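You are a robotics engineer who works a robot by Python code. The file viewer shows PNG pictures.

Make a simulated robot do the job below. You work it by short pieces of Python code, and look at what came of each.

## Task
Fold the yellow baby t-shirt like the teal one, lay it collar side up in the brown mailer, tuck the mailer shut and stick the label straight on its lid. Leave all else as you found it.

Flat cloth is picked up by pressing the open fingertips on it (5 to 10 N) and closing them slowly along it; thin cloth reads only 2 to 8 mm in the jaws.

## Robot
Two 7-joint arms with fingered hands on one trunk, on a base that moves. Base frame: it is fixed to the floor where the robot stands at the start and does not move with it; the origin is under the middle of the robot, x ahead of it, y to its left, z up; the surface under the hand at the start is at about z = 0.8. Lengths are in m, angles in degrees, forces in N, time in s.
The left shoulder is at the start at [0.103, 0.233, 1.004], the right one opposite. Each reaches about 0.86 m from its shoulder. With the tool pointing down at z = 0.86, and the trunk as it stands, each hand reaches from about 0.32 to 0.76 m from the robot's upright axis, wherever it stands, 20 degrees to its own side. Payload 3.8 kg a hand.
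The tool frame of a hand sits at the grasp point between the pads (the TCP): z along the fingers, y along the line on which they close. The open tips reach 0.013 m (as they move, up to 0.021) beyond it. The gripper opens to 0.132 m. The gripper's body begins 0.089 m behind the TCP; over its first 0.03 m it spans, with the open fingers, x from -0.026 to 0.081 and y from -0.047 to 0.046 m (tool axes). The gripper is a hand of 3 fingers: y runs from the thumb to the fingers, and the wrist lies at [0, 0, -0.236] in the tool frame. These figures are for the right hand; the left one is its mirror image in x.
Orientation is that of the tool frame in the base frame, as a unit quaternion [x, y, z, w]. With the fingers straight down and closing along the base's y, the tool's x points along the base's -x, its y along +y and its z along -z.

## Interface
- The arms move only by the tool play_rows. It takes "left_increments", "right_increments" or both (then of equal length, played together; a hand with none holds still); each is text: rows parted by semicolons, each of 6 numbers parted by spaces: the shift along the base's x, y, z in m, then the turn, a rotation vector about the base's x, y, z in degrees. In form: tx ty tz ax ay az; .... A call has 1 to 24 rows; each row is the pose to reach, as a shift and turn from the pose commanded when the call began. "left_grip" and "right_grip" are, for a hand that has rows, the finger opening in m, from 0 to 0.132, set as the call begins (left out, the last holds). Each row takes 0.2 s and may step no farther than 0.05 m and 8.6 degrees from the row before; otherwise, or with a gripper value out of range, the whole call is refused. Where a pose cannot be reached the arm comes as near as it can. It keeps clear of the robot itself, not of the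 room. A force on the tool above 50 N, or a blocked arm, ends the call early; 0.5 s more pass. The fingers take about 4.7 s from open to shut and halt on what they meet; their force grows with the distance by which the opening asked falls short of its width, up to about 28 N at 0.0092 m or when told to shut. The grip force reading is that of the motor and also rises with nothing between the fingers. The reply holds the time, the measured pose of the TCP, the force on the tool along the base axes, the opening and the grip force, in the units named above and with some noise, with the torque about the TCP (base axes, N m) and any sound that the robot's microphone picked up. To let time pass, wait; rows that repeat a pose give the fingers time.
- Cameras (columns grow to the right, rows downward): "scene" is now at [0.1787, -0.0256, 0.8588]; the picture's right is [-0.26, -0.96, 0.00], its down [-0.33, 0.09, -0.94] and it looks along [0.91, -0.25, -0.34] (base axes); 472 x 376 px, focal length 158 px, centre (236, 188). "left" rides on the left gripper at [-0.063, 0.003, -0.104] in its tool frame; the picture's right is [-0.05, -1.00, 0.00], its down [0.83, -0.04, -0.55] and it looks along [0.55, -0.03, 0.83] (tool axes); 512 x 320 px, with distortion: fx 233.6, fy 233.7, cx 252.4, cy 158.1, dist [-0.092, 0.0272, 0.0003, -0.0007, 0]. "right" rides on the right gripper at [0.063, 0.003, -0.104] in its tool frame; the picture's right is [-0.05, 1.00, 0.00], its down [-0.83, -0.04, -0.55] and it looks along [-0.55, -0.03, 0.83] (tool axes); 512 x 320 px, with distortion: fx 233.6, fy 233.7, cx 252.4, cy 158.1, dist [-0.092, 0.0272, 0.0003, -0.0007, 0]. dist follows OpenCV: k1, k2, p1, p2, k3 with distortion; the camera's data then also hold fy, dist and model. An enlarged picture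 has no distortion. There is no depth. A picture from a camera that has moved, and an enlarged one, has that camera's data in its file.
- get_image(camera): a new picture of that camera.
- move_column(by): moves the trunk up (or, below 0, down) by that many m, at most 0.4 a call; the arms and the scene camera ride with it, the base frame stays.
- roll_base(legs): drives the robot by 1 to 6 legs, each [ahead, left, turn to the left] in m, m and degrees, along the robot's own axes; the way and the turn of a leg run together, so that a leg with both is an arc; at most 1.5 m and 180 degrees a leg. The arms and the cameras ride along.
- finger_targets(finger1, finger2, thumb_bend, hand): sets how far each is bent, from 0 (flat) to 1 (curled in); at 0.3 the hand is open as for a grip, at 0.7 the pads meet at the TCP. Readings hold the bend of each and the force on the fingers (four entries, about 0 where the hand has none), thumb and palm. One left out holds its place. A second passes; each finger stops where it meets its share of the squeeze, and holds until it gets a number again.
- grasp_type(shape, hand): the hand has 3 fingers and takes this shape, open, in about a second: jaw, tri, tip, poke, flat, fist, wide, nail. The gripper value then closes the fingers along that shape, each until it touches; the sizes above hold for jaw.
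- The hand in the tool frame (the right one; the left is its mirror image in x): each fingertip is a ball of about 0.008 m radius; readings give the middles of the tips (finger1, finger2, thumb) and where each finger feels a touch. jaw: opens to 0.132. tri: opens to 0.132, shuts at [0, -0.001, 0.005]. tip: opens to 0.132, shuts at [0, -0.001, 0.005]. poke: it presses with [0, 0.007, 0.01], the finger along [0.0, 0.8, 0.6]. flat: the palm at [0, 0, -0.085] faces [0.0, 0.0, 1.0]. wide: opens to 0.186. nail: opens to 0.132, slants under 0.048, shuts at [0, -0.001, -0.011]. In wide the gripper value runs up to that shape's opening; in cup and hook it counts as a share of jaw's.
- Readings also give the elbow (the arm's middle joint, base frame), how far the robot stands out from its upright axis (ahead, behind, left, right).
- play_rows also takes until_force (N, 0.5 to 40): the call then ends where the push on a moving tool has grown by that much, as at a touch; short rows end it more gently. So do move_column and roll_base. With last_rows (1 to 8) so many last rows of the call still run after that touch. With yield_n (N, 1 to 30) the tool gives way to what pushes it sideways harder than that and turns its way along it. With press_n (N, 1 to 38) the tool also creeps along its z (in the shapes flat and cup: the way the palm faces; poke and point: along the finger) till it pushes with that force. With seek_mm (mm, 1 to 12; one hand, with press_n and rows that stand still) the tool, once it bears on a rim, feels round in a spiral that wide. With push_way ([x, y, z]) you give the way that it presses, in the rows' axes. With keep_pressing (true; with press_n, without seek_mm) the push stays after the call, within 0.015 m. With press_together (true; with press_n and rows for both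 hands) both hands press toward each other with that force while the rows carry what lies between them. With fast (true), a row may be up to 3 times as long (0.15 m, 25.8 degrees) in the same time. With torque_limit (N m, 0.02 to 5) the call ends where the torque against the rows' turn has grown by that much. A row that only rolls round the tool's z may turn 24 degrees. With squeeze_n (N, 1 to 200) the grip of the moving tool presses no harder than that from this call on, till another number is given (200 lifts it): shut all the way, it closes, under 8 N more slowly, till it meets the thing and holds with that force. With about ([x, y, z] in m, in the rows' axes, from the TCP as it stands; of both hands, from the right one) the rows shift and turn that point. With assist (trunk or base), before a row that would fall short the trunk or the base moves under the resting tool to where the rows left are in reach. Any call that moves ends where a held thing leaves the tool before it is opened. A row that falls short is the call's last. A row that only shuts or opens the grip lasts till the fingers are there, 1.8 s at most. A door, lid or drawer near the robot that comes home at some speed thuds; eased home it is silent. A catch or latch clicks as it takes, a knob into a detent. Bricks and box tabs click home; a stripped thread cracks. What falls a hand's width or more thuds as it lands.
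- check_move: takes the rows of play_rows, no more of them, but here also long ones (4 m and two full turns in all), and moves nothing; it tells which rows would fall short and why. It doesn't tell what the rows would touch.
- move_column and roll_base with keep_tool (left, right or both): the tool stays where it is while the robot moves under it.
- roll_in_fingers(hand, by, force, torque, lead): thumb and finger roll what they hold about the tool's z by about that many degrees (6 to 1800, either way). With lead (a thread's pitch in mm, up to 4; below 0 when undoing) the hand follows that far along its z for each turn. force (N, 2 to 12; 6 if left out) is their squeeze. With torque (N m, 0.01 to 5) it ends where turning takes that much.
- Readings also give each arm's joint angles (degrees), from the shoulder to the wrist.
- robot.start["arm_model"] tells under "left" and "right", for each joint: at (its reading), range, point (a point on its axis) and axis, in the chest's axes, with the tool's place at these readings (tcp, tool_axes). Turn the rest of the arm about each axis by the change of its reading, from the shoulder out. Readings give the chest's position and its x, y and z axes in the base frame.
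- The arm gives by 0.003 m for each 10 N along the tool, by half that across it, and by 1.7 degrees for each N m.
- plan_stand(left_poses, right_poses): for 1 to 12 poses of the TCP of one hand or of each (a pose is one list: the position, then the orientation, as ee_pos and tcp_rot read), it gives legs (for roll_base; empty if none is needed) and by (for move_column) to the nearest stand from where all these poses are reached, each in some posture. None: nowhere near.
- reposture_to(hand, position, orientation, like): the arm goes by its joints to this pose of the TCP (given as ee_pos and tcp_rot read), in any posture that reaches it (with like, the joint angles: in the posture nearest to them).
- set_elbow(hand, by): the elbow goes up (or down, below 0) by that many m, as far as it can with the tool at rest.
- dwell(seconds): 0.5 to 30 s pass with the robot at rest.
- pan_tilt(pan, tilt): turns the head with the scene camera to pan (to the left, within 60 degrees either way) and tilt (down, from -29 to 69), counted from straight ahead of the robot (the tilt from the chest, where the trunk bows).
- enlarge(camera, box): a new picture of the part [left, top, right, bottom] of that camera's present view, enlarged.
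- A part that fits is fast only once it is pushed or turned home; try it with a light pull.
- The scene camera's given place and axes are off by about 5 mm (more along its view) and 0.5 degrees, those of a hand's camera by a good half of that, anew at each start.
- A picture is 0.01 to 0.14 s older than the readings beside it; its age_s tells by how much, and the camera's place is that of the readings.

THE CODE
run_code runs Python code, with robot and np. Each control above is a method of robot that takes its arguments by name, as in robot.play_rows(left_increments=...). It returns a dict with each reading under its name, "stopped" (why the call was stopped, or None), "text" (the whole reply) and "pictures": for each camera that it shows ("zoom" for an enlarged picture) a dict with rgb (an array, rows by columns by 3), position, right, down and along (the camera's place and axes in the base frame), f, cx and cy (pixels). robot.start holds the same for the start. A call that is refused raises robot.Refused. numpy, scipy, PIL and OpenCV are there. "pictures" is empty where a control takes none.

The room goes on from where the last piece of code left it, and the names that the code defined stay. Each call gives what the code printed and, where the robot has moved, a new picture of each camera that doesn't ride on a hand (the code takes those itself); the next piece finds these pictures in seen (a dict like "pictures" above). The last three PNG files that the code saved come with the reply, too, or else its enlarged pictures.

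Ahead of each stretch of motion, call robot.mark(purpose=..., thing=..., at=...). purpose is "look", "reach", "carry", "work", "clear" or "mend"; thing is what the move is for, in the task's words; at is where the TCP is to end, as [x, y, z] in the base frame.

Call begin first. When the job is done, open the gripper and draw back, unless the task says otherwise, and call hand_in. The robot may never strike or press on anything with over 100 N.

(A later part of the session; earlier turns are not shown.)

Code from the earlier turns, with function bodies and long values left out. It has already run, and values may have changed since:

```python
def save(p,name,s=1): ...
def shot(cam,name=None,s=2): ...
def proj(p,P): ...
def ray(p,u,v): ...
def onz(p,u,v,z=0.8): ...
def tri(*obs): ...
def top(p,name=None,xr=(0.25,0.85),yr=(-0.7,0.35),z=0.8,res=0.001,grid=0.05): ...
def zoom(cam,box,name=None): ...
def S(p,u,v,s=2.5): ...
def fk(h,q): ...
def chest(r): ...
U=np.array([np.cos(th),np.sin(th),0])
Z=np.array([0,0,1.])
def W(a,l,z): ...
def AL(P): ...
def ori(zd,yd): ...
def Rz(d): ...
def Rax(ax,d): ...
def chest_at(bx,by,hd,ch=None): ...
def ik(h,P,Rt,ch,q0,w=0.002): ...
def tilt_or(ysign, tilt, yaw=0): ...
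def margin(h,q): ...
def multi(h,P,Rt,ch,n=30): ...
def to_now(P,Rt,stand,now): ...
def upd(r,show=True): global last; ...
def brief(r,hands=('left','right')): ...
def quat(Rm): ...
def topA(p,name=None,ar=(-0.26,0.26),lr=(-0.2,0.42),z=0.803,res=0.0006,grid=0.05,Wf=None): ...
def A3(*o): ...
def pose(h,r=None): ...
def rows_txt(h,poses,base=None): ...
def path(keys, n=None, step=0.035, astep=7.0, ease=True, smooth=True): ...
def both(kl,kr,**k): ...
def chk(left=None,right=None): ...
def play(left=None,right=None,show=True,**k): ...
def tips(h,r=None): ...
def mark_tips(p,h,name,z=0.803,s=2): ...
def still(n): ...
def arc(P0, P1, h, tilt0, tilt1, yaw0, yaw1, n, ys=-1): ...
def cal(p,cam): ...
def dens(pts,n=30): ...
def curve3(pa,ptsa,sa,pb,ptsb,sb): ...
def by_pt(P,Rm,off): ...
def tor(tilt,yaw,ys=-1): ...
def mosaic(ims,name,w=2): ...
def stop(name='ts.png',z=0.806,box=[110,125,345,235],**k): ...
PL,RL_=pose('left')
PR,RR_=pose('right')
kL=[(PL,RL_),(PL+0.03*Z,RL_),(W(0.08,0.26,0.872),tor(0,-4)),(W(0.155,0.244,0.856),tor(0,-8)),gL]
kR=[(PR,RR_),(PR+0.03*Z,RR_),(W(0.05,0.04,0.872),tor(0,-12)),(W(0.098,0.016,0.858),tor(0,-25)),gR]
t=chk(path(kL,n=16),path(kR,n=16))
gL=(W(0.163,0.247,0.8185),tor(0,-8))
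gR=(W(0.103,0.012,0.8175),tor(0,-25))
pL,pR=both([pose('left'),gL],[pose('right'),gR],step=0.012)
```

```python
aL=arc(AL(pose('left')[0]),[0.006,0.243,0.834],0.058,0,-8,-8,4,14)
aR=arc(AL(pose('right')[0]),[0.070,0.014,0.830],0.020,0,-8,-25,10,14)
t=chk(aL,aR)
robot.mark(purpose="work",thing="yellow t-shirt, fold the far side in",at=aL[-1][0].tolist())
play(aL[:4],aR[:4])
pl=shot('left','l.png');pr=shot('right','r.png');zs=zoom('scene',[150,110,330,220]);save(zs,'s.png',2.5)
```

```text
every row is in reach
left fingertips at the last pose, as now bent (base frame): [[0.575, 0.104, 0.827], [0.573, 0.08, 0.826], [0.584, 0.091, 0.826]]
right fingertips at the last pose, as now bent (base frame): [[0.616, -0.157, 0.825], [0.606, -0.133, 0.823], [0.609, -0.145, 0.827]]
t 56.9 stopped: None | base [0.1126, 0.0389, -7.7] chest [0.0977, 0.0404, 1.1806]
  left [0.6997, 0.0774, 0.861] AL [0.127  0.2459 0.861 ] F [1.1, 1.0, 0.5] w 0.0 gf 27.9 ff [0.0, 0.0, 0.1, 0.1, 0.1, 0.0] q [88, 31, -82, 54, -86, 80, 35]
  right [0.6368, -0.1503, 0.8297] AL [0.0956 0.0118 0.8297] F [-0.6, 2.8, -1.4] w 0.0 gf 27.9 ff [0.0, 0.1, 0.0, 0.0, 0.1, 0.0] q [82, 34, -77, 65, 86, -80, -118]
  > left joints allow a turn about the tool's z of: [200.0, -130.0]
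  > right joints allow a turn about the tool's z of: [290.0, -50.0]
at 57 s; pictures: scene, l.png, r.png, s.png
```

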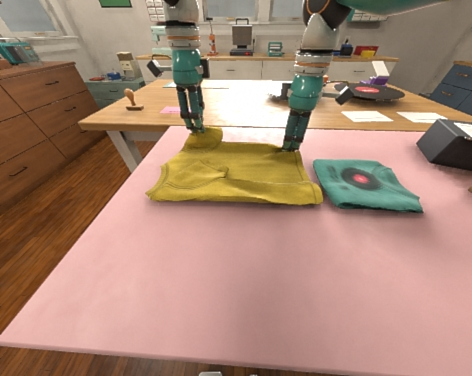

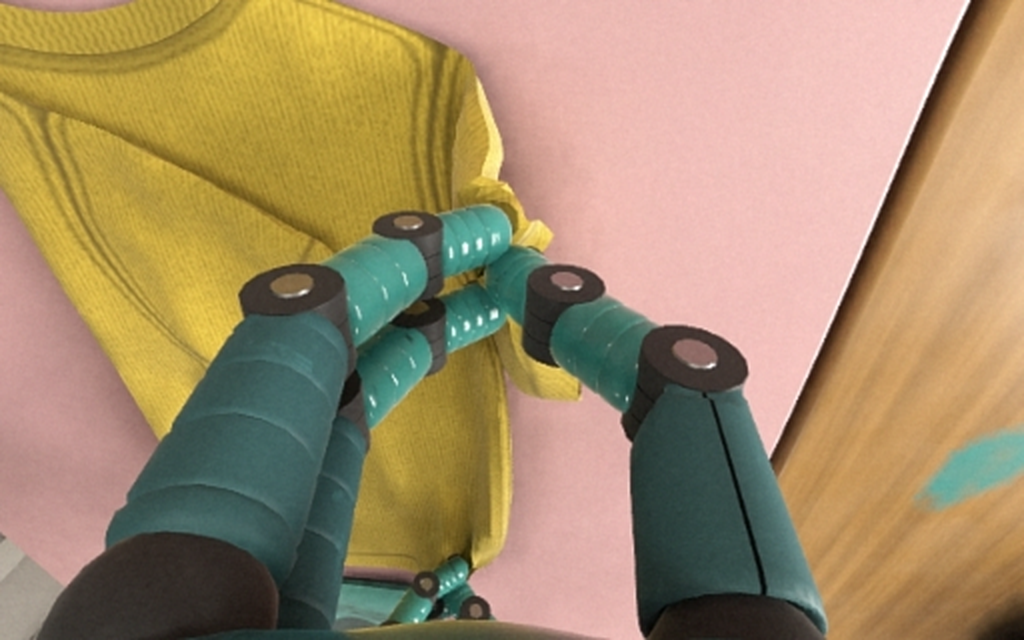

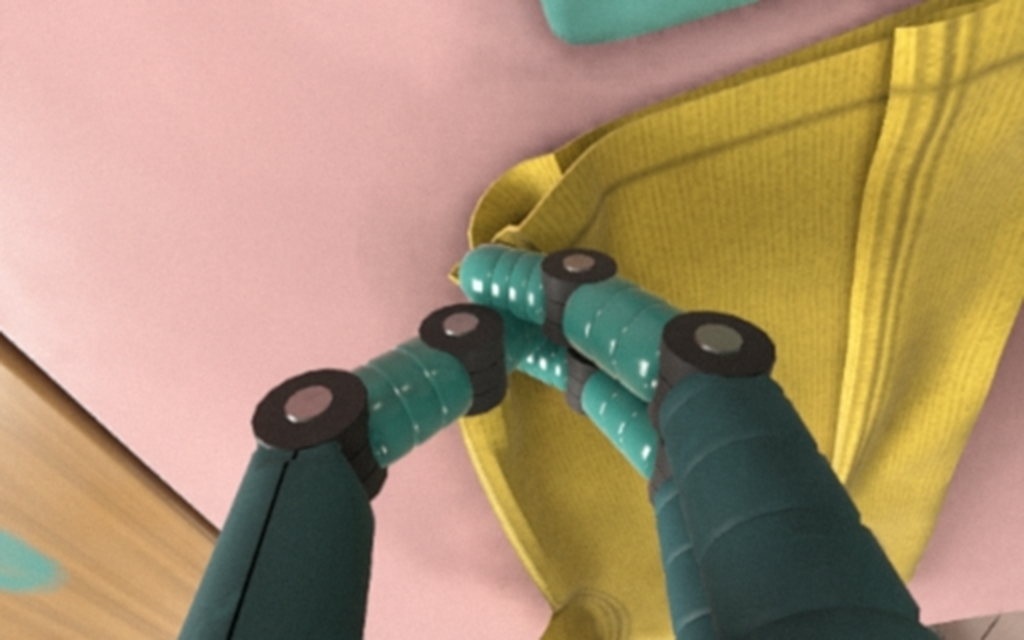

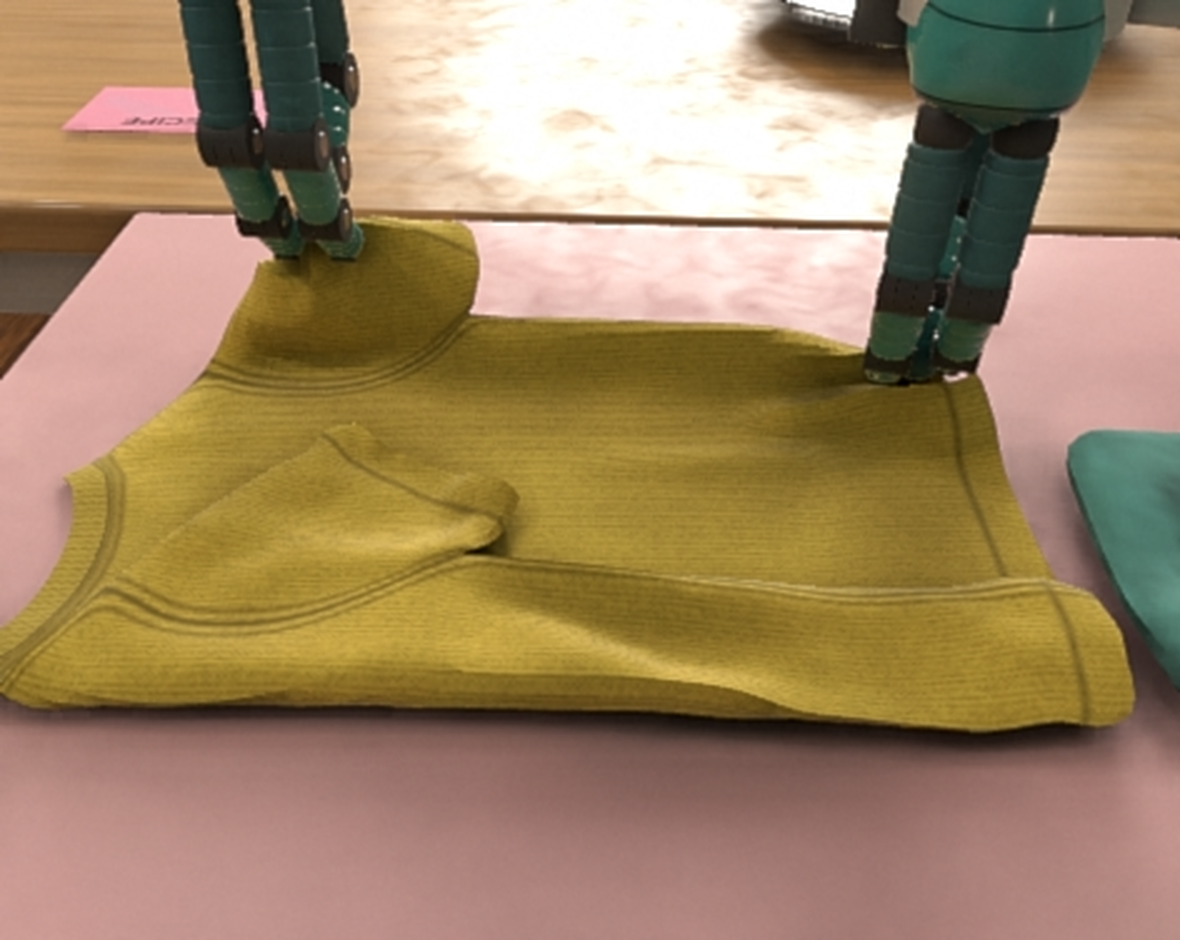

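```python
play(aL[4:],aR[4:])
pl=shot('left');pr=shot('right');zs=zoom('scene',[150,110,330,220])
topA(pl,'tl.png',ar=(-0.12,0.16),lr=(-0.07,0.38),z=0.807,res=0.0004)
topA(pr,'tr.png',ar=(-0.12,0.16),lr=(-0.07,0.38),z=0.807,res=0.0004)
mosaic([pl,pr,zs],'m.png')
```

```text
t 60.1 stopped: None | base [0.1126, 0.0389, -7.7] chest [0.0977, 0.0404, 1.1806]
  left [0.579, 0.0909, 0.8342] AL [0.0056 0.2429 0.8342] F [1.0, 1.1, 0.3] w 0.0 gf 28.0 ff [0.0, 0.0, 0.1, 0.0, 0.0, 0.1] q [83, 42, -84, 86, -88, 78, 64]
  right [0.6112, -0.1445, 0.8295] AL [0.0694 0.0141 0.8295] F [-0.5, 3.6, -1.6] w 0.0 gf 28.3 ff [0.0, 0.0, 0.0, 0.0, 0.1, 0.0] q [81, 33, -76, 65, 89, -84, -143]
  > left joints allow a turn about the tool's z of: [230.0, -110.0]
  > right joints allow a turn about the tool's z of: [310.0, -20.0]
at 62 s; pictures: scene, tl.png, tr.png, m.png
```

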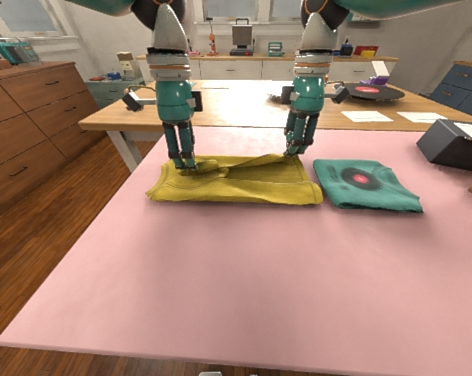

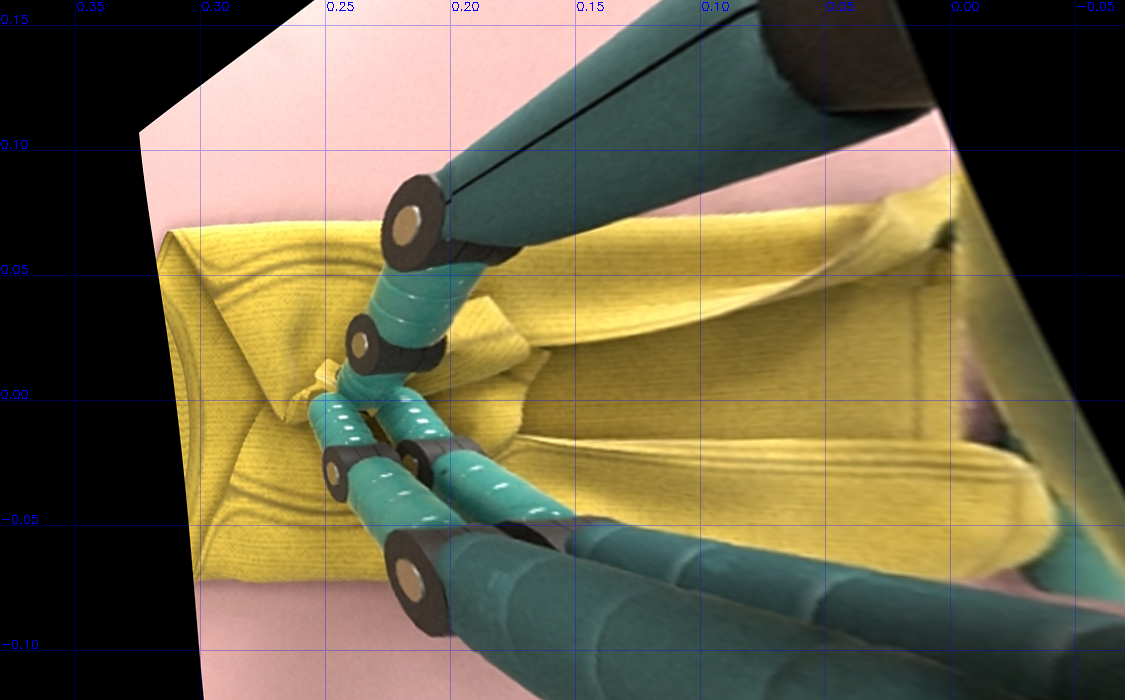

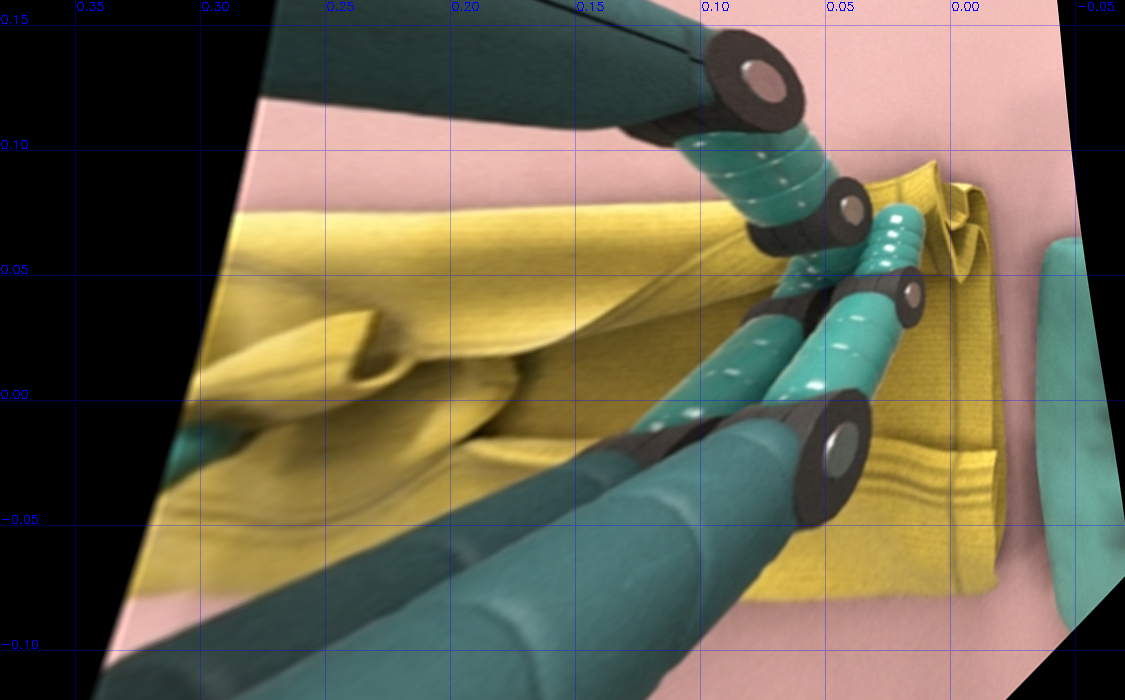

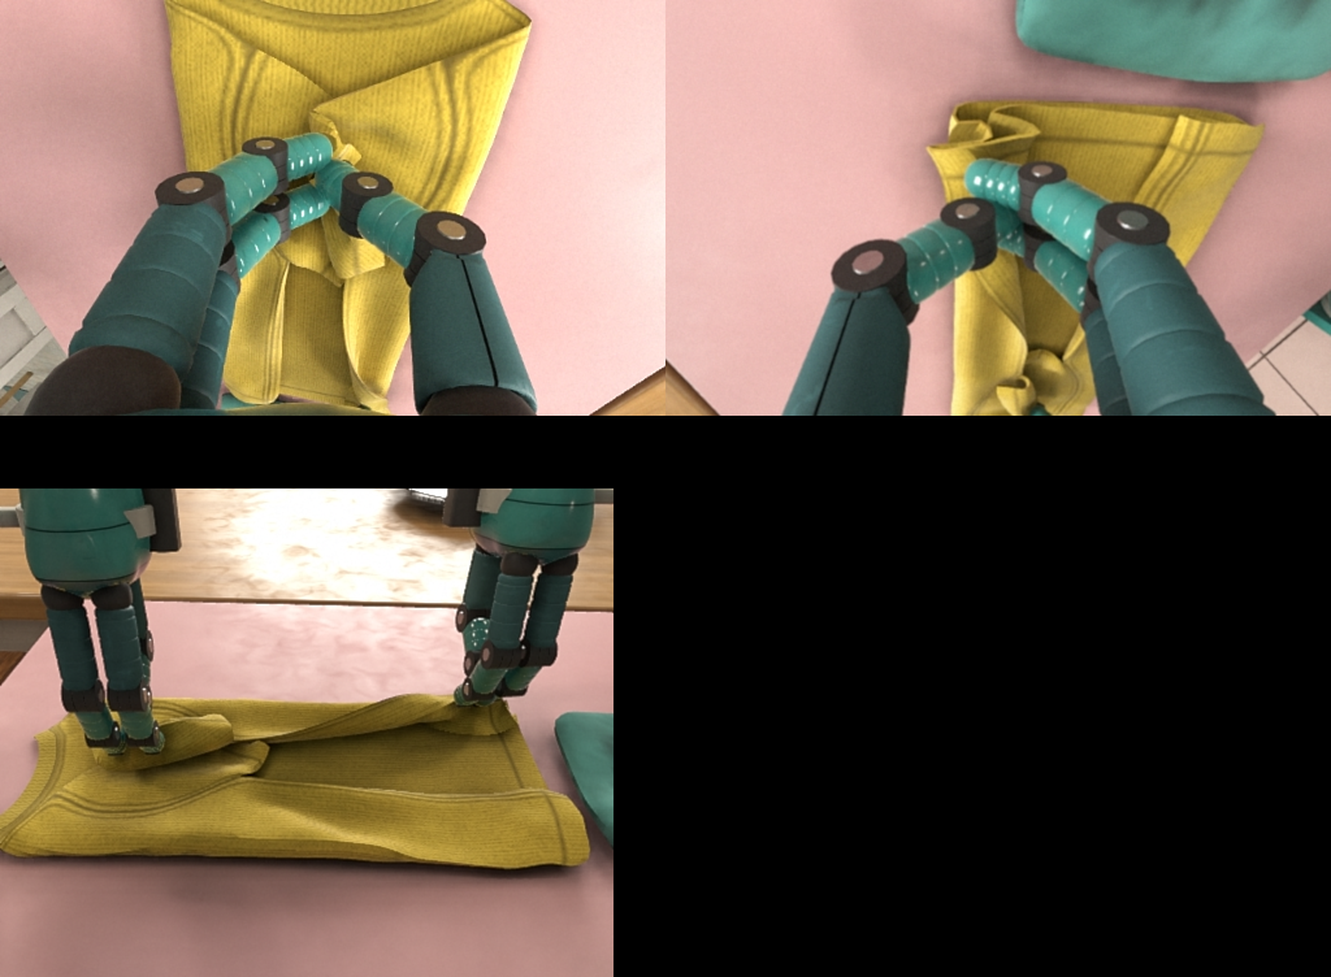

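```python
TH=[0,-0.029,0.004]
pL,pR=both([pose('left'),(W(-0.001,0.243,0.831),tor(-8,4))],[pose('right'),(W(0.047,0.014,0.830),tor(-8,10))],step=0.01)
play(pL,pR,show=False)
RLt=tor(-18,4);RRt=tor(-18,5)
oL=path([pose('left'),by_pt(W(0.026,0.243,0.8245),RLt,TH)],n=3);oR=path([pose('right'),by_pt(W(0.074,0.016,0.8245),RRt,TH)],n=3)
sL=path([oL[-1],by_pt(W(0.0,0.238,0.8225),RLt,TH),by_pt(W(-0.045,0.228,0.824),RLt,TH)],n=8,ease=False)
sR=path([oR[-1],by_pt(W(0.05,0.016,0.821),RRt,TH),by_pt(W(0.012,0.012,0.820),RRt,TH)],n=8,ease=False)
t=chk(oL+sL,oR+sR)
robot.mark(purpose="work",thing="yellow t-shirt, lay the far flap flat",at=sL[-1][0].tolist())
play(oL+sL,oR+sR,left_grip=0.04,right_grip=0.04)
pl=shot('left','l.png');pr=shot('right','r.png');zs=zoom('scene',[140,110,330,220]);save(zs,'s.png',2.5)
```

```text
every row is in reach
left fingertips at the last pose, as now bent (base frame): [[0.496, 0.097, 0.832], [0.494, 0.073, 0.832], [0.505, 0.084, 0.83]]
right fingertips at the last pose, as now bent (base frame): [[0.53, -0.15, 0.831], [0.528, -0.125, 0.83], [0.525, -0.137, 0.834]]
t 68.3 stopped: None | base [0.1126, 0.0389, -7.7] chest [0.0975, 0.0405, 1.1807]
  left [0.501, 0.0854, 0.8366] AL [-0.0709  0.2269  0.8366] F [1.0, 1.3, 0.6] w 0.0406 gf 0.0 ff [0.0, 0.0, 0.0, 0.1, 0.0, 0.1] q [81, 43, -83, 95, -81, 81, 69]
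  right [0.5278, -0.1379, 0.8331] AL [-0.0141  0.0093  0.8331] F [-0.7, 3.9, -1.7] w 0.0391 gf 0.0 ff [0.0, 0.1, 0.0, 0.1, 0.0, 0.1] q [79, 39, -77, 80, 95, -89, -130]
  > left joints allow a turn about the tool's z of: [240.0, -100.0]
  > right joints allow a turn about the tool's z of: [300.0, -40.0]
at 68 s; pictures: scene, l.png, r.png, s.png
```

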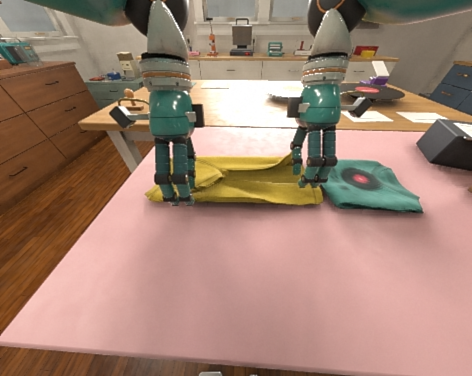

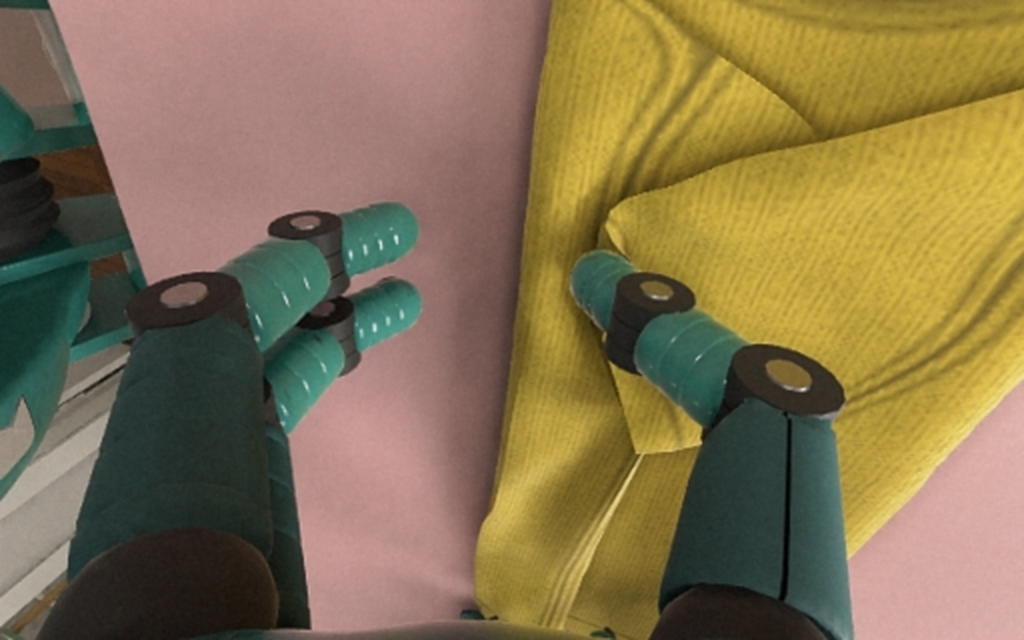

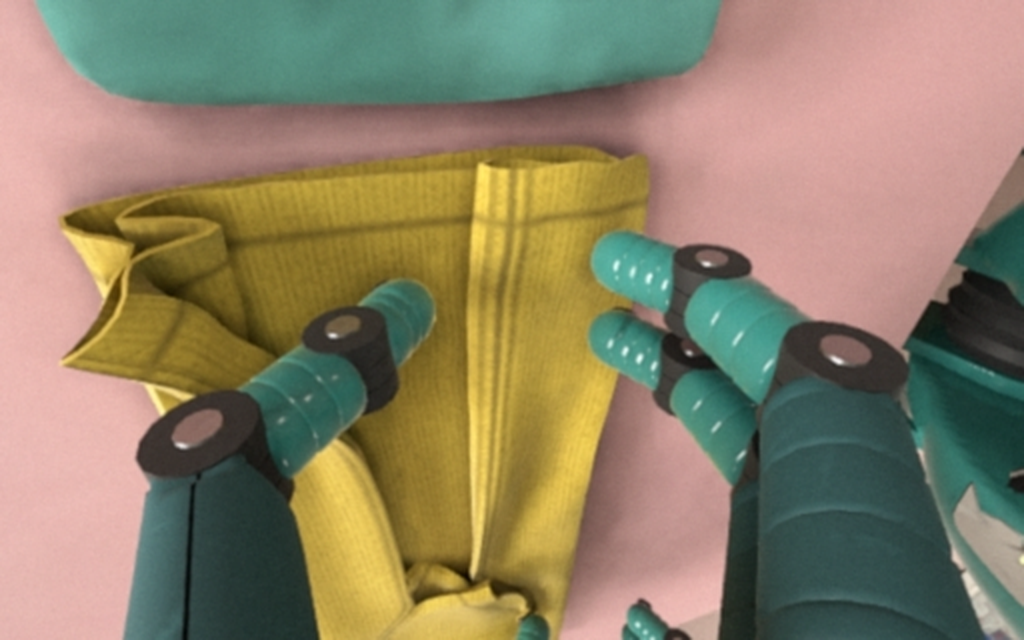

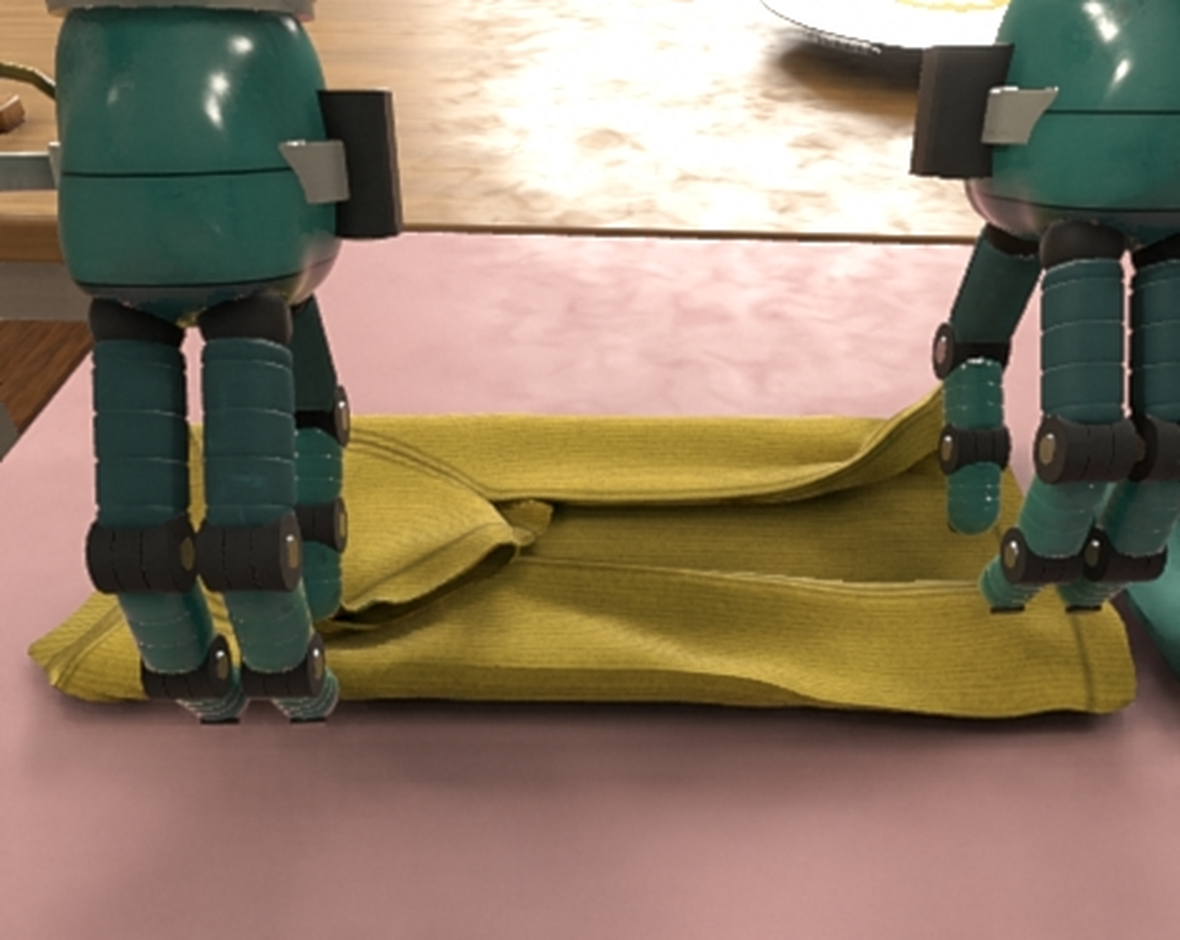

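```python
zr=zoom('right',[20,80,190,240]);save(zr,'z1.png',2)
zs2=zoom('scene',[265,135,330,200]);save(zs2,'z2.png',2)
for z in (0.82,0.83,0.84,0.85):
    P=onz(*S(cal(pr,'right'),62,363,2),z);print(z,AL(P),(proj(zs,P)[0]+.5)*2.5)
```

```text
0.82 [0.0945 0.014  0.82  ] [935.4205 389.1367]
0.83 [0.0878 0.0077 0.83  ] [961.0104 376.8385]
0.84 [0.0811 0.0014 0.84  ] [988.2464 363.7493]
0.85 [ 0.0743 -0.0049  0.85  ] [1017.2926  349.7902]
at 68 s; pictures: z1.png, z2.png
```

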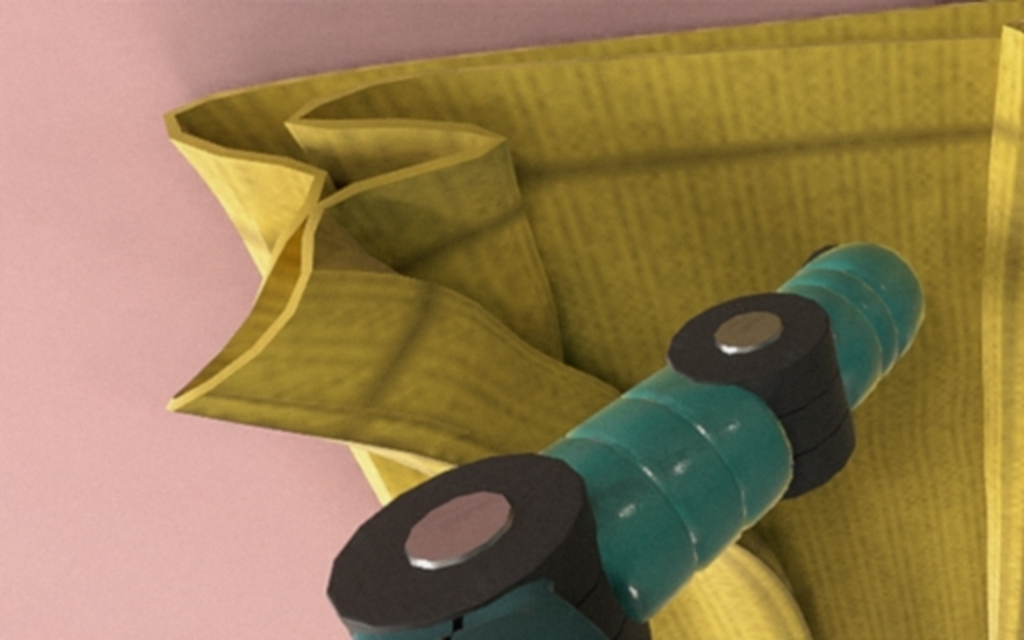

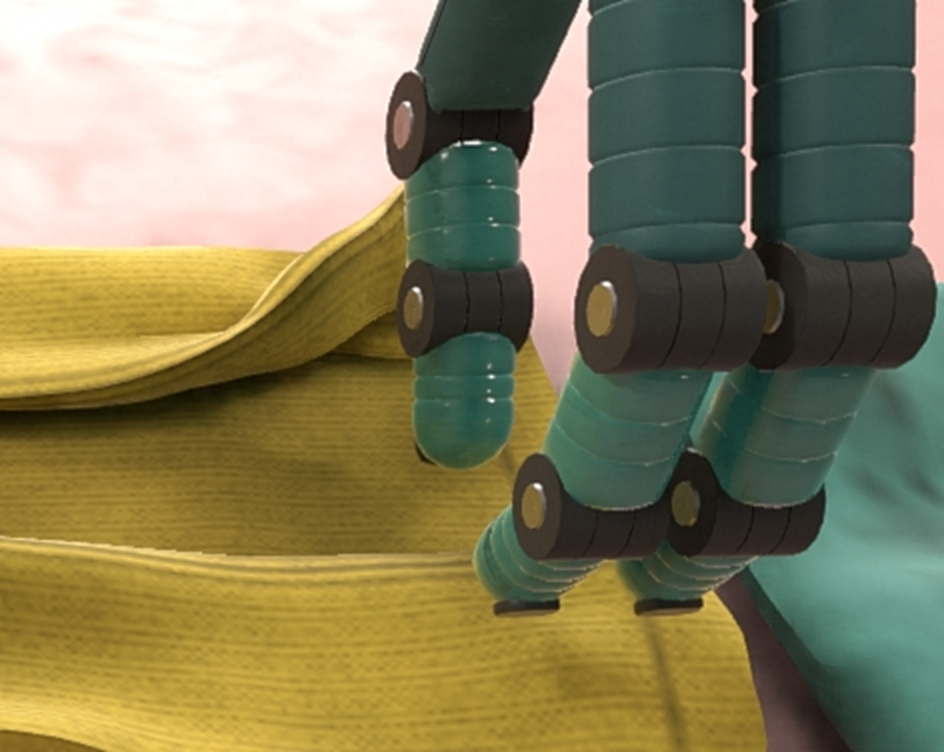

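```python
RRt=tor(-14,0)
kR=[pose('right'),by_pt(W(0.02,0.012,0.862),RRt,TH),by_pt(W(0.085,0.012,0.868),RRt,TH),by_pt(W(0.116,0.012,0.852),RRt,TH)]
RLc=tor(0,-90)
kL=[pose('left'),(W(-0.06,0.24,0.87),tor(-12,-15)),(W(-0.003,0.29,0.875),RLc)]
pL,pR=both(kL,kR,astep=8)
print(len(pL));t=chk(pL,pR)
robot.mark(purpose="mend",thing="yellow t-shirt, far hem corner that sprang up",at=kR[-1][0].tolist())
if 'every row is in reach' in t:
    play(pL,pR,left_grip=0.042)
    pr2=shot('right');mark_tips(cal(pr2,'right'),'right','r.png');pl=shot('left','l.png');zs=zoom('scene',[140,110,330,220]);save(zs,'s.png',2.5)
```

```text
14
every row is in reach
left fingertips at the last pose, as now bent (base frame): [[0.592, 0.164, 0.87], [0.568, 0.168, 0.87], [0.572, 0.109, 0.871]]
right fingertips at the last pose, as now bent (base frame): [[0.6, -0.157, 0.864], [0.603, -0.133, 0.865], [0.657, -0.152, 0.852]]
t 71.6 stopped: None | base [0.1126, 0.0389, -7.7] chest [0.0976, 0.0405, 1.1806]
  left [0.5768, 0.1385, 0.8748] AL [-0.0031  0.2898  0.8748] F [-0.3, 0.1, 0.0] w 0.0415 gf 0.0 ff [0.1, 0.0, 0.0, 0.0, 0.0, 0.0] q [84, 55, -82, 103, -94, 76, -25]
  right [0.6297, -0.1487, 0.863] AL [0.0883 0.0124 0.863 ] F [-0.6, 3.6, -1.4] w 0.0391 gf 0.1 ff [0.0, 0.0, 0.0, 0.0, 0.0, 0.0] q [86, 28, -74, 48, 94, -93, -143]
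  > left joints allow a turn about the tool's z of: [140.0, -200.0]
  > right joints allow a turn about the tool's z of: [320.0, -30.0]
at 72 s; pictures: scene, r.png, l.png, s.png
```

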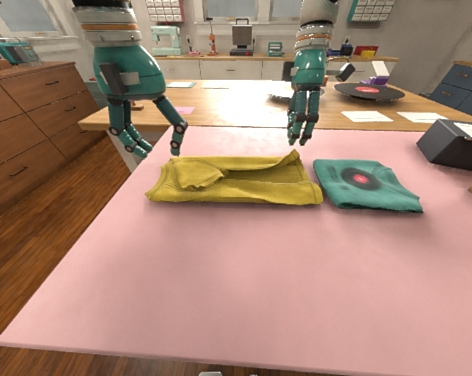

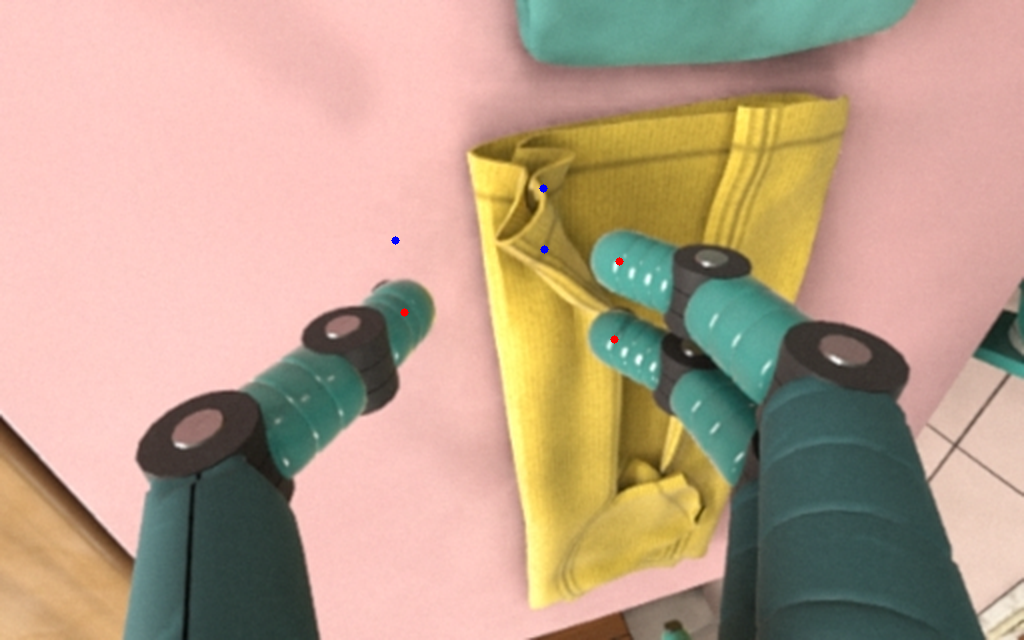

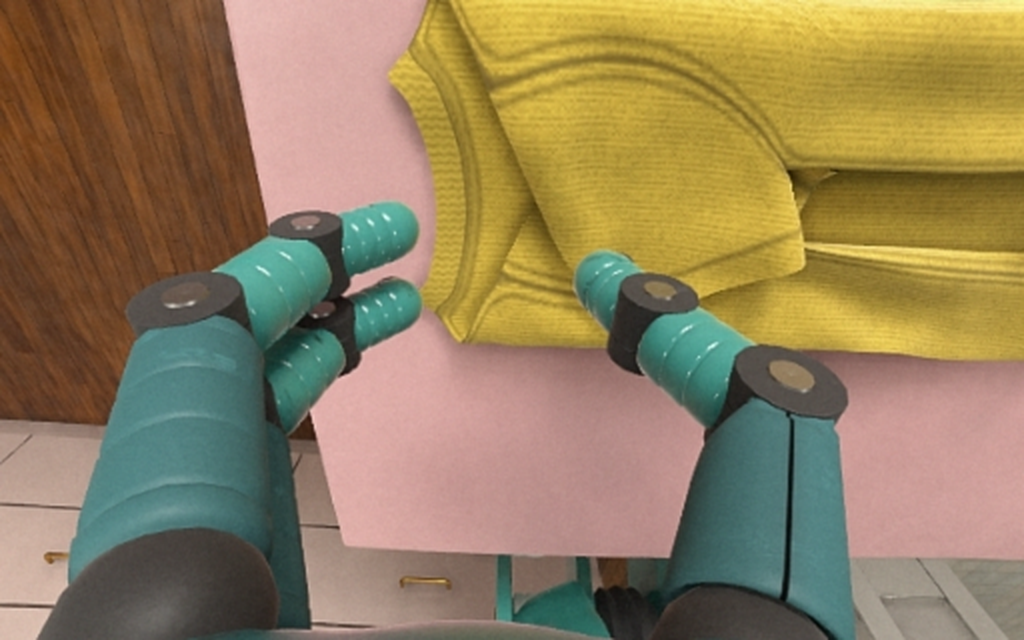

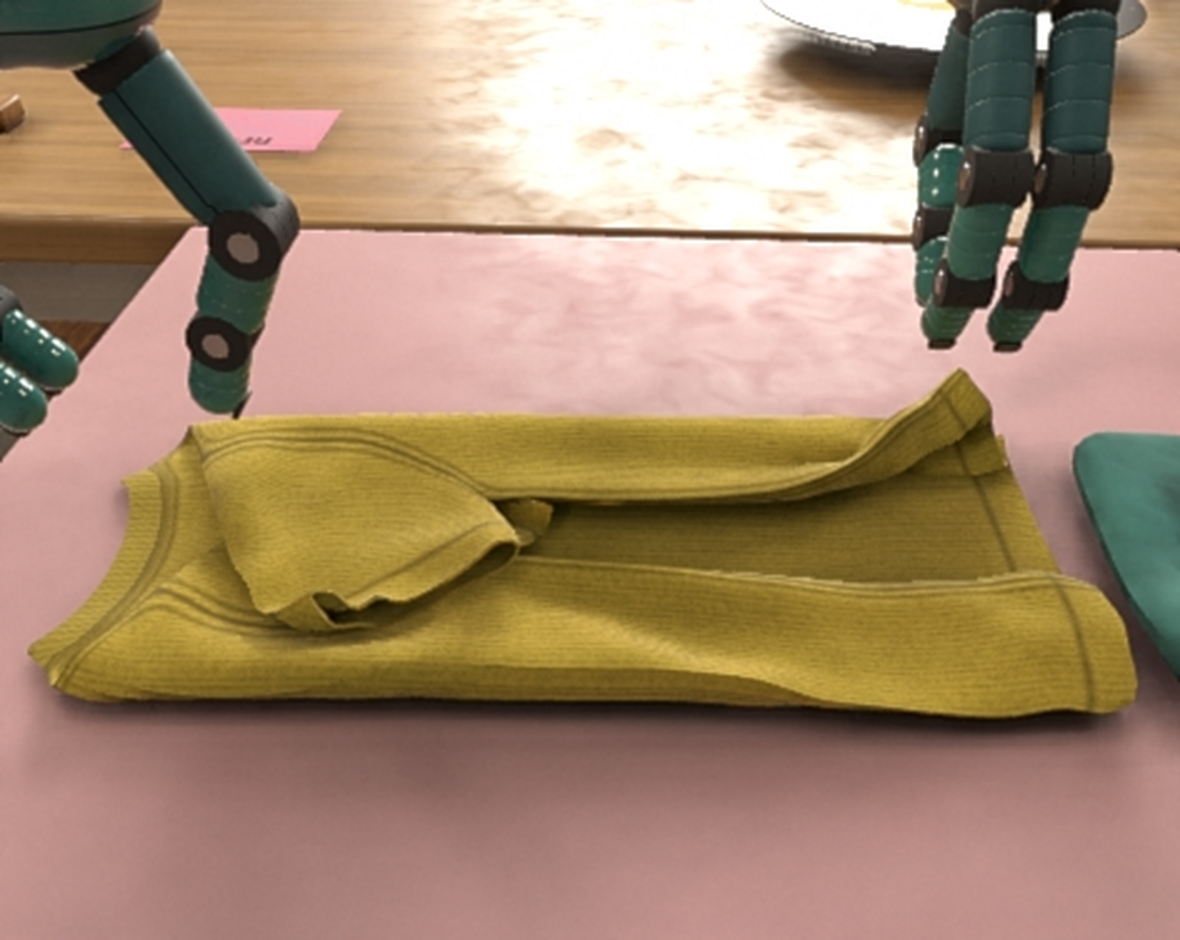

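```python
print(A3(S(cal(pr2,'right'),498,241,2),S(cal(pr,'right'),62,363,2)),A3(S(cal(pr2,'right'),498,241,2),S(zs,961,369)))
kR=[pose('right'),by_pt(W(0.102,0.013,0.829),RRt,TH),by_pt(W(0.070,0.012,0.8255),RRt,TH),by_pt(W(0.042,0.011,0.8195),RRt,TH),by_pt(W(0.020,0.010,0.8150),RRt,TH)]
pR=path(kR,step=0.012)
uR=path([kR[-1],by_pt(W(0.012,0.010,0.835),RRt,TH),(W(-0.03,0.0,0.89),tor(-5,0))],step=0.03)
play(None,pR+uR)
pr=shot('right','r.png');zs=stop();topA(pl,'tl.png',ar=(-0.1,0.1),lr=(0.1,0.38),z=0.808,res=0.0003,grid=0.02)
```

```text
(array([0.0848, 0.0045, 0.8343]), [0.0004, 0.0004]) (array([0.0856, 0.0068, 0.8332]), [0.0023, 0.0023])
t 74.9 stopped: None | base [0.1126, 0.0389, -7.7] chest [0.098, 0.0402, 1.18]
  left [0.5766, 0.1383, 0.8744] AL [-0.0032  0.2895  0.8744] F [0.0, 0.2, 0.0] w 0.0415 gf 0.1 ff [0.0, 0.1, 0.1, 0.1, 0.0, 0.0] q [84, 55, -82, 103, -94, 77, -24]
  right [0.5103, -0.1452, 0.8896] AL [-0.0304 -0.0003  0.8896] F [-0.8, 3.4, -1.4] w 0.0391 gf 0.1 ff [0.0, 0.0, 0.1, 0.0, 0.1, 0.0] q [82, 51, -75, 104, 89, -85, -110]
  > right joints allow a turn about the tool's z of: [280.0, -60.0]
at 75 s; pictures: scene, r.png, ts.png, tl.png
```

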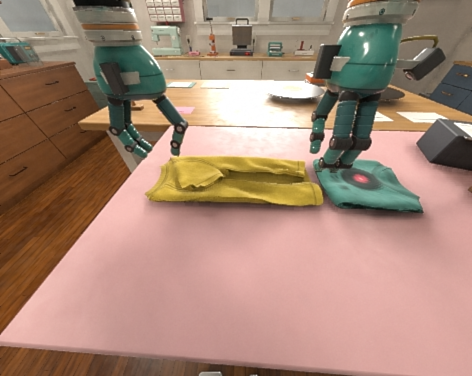

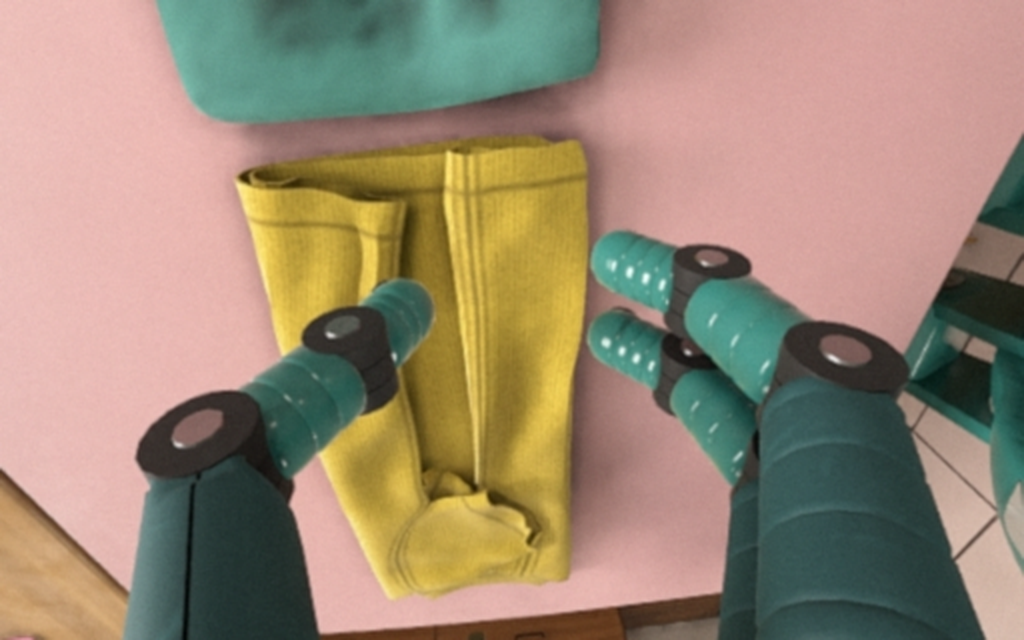

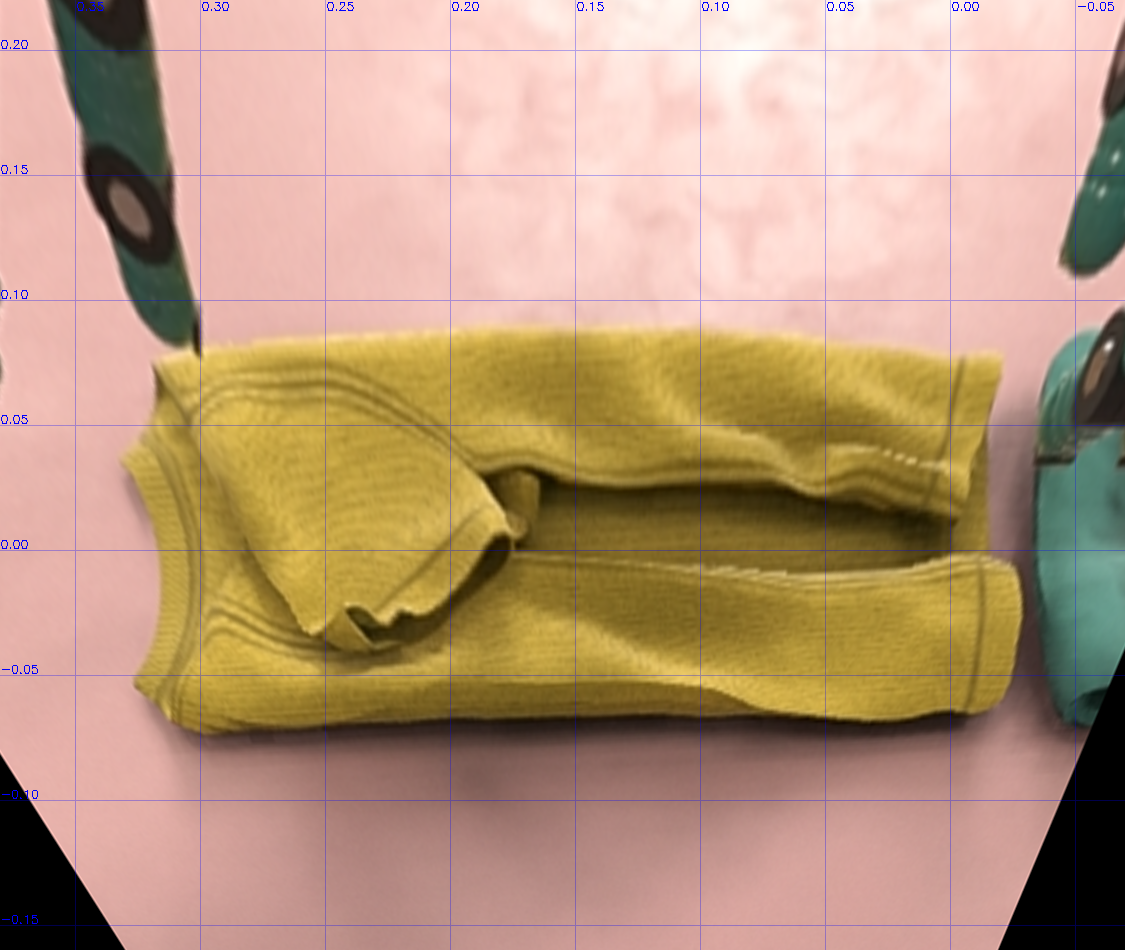

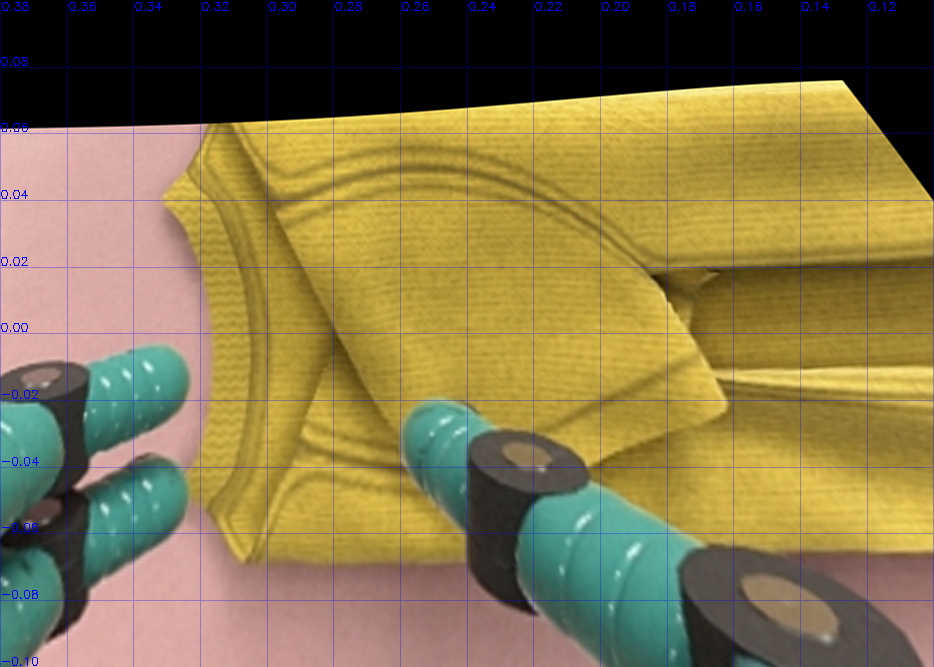

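```python
gL=(W(0.0,0.2865,0.823),RLc)
kR=[pose('right'),(W(-0.10,-0.09,0.93),tor(0,25))]
pL,pR=both([pose('left'),gL],kR,step=0.02)
robot.mark(purpose="reach",thing="yellow t-shirt, collar end",at=W(0.0,0.2865,0.816).tolist())
play(pL,pR,show=False)
upd(robot.play_rows(left_increments=still(4),press_n=7))
upd(robot.play_rows(left_increments=still(2),press_n=7,left_grip=0))
pl=shot('left','l.png');pr=shot('right','r.png');zs=stop()
```

```text
t 77.9 stopped: None | base [0.1126, 0.0389, -7.7] chest [0.0973, 0.0403, 1.1803]
  left [0.5794, 0.1335, 0.816] AL [0.0002 0.2852 0.816 ] F [-1.3, 0.3, 6.4] w 0.0418 gf 0.1 ff [0.0, 0.1, 0.0, 0.1, 0.1, 0.0] q [79, 51, -84, 98, -99, 72, -26]
  right [0.4295, -0.2238, 0.9297] AL [-0.0998 -0.0892  0.9297] F [-0.8, 3.5, -1.7] w 0.0391 gf 0.0 ff [0.1, 0.0, 0.0, 0.0, 0.0, 0.0] q [79, 74, -71, 128, 89, -82, -132]
  > left joints allow a turn about the tool's z of: [140.0, -200.0]
t 80.6 stopped: None | base [0.1126, 0.0389, -7.7] chest [0.0976, 0.0402, 1.1802]
  left [0.5798, 0.1335, 0.8163] AL [0.0006 0.2852 0.8163] F [0.0, -0.9, 5.4] w 0.0 gf 28.7 ff [0.0, 0.1, 0.0, 0.2, 0.1, 0.1] q [79, 51, -84, 98, -99, 72, -25]
  right [0.4297, -0.2239, 0.9302] AL [-0.0996 -0.0892  0.9302] F [-1.0, 3.8, -1.7] w 0.0391 gf 0.1 ff [0.1, 0.0, 0.1, 0.0, 0.0, 0.0] q [79, 74, -71, 128, 89, -82, -132]
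  > left joints allow a turn about the tool's z of: [140.0, -200.0]
at 81 s; pictures: scene, l.png, r.png, ts.png
```

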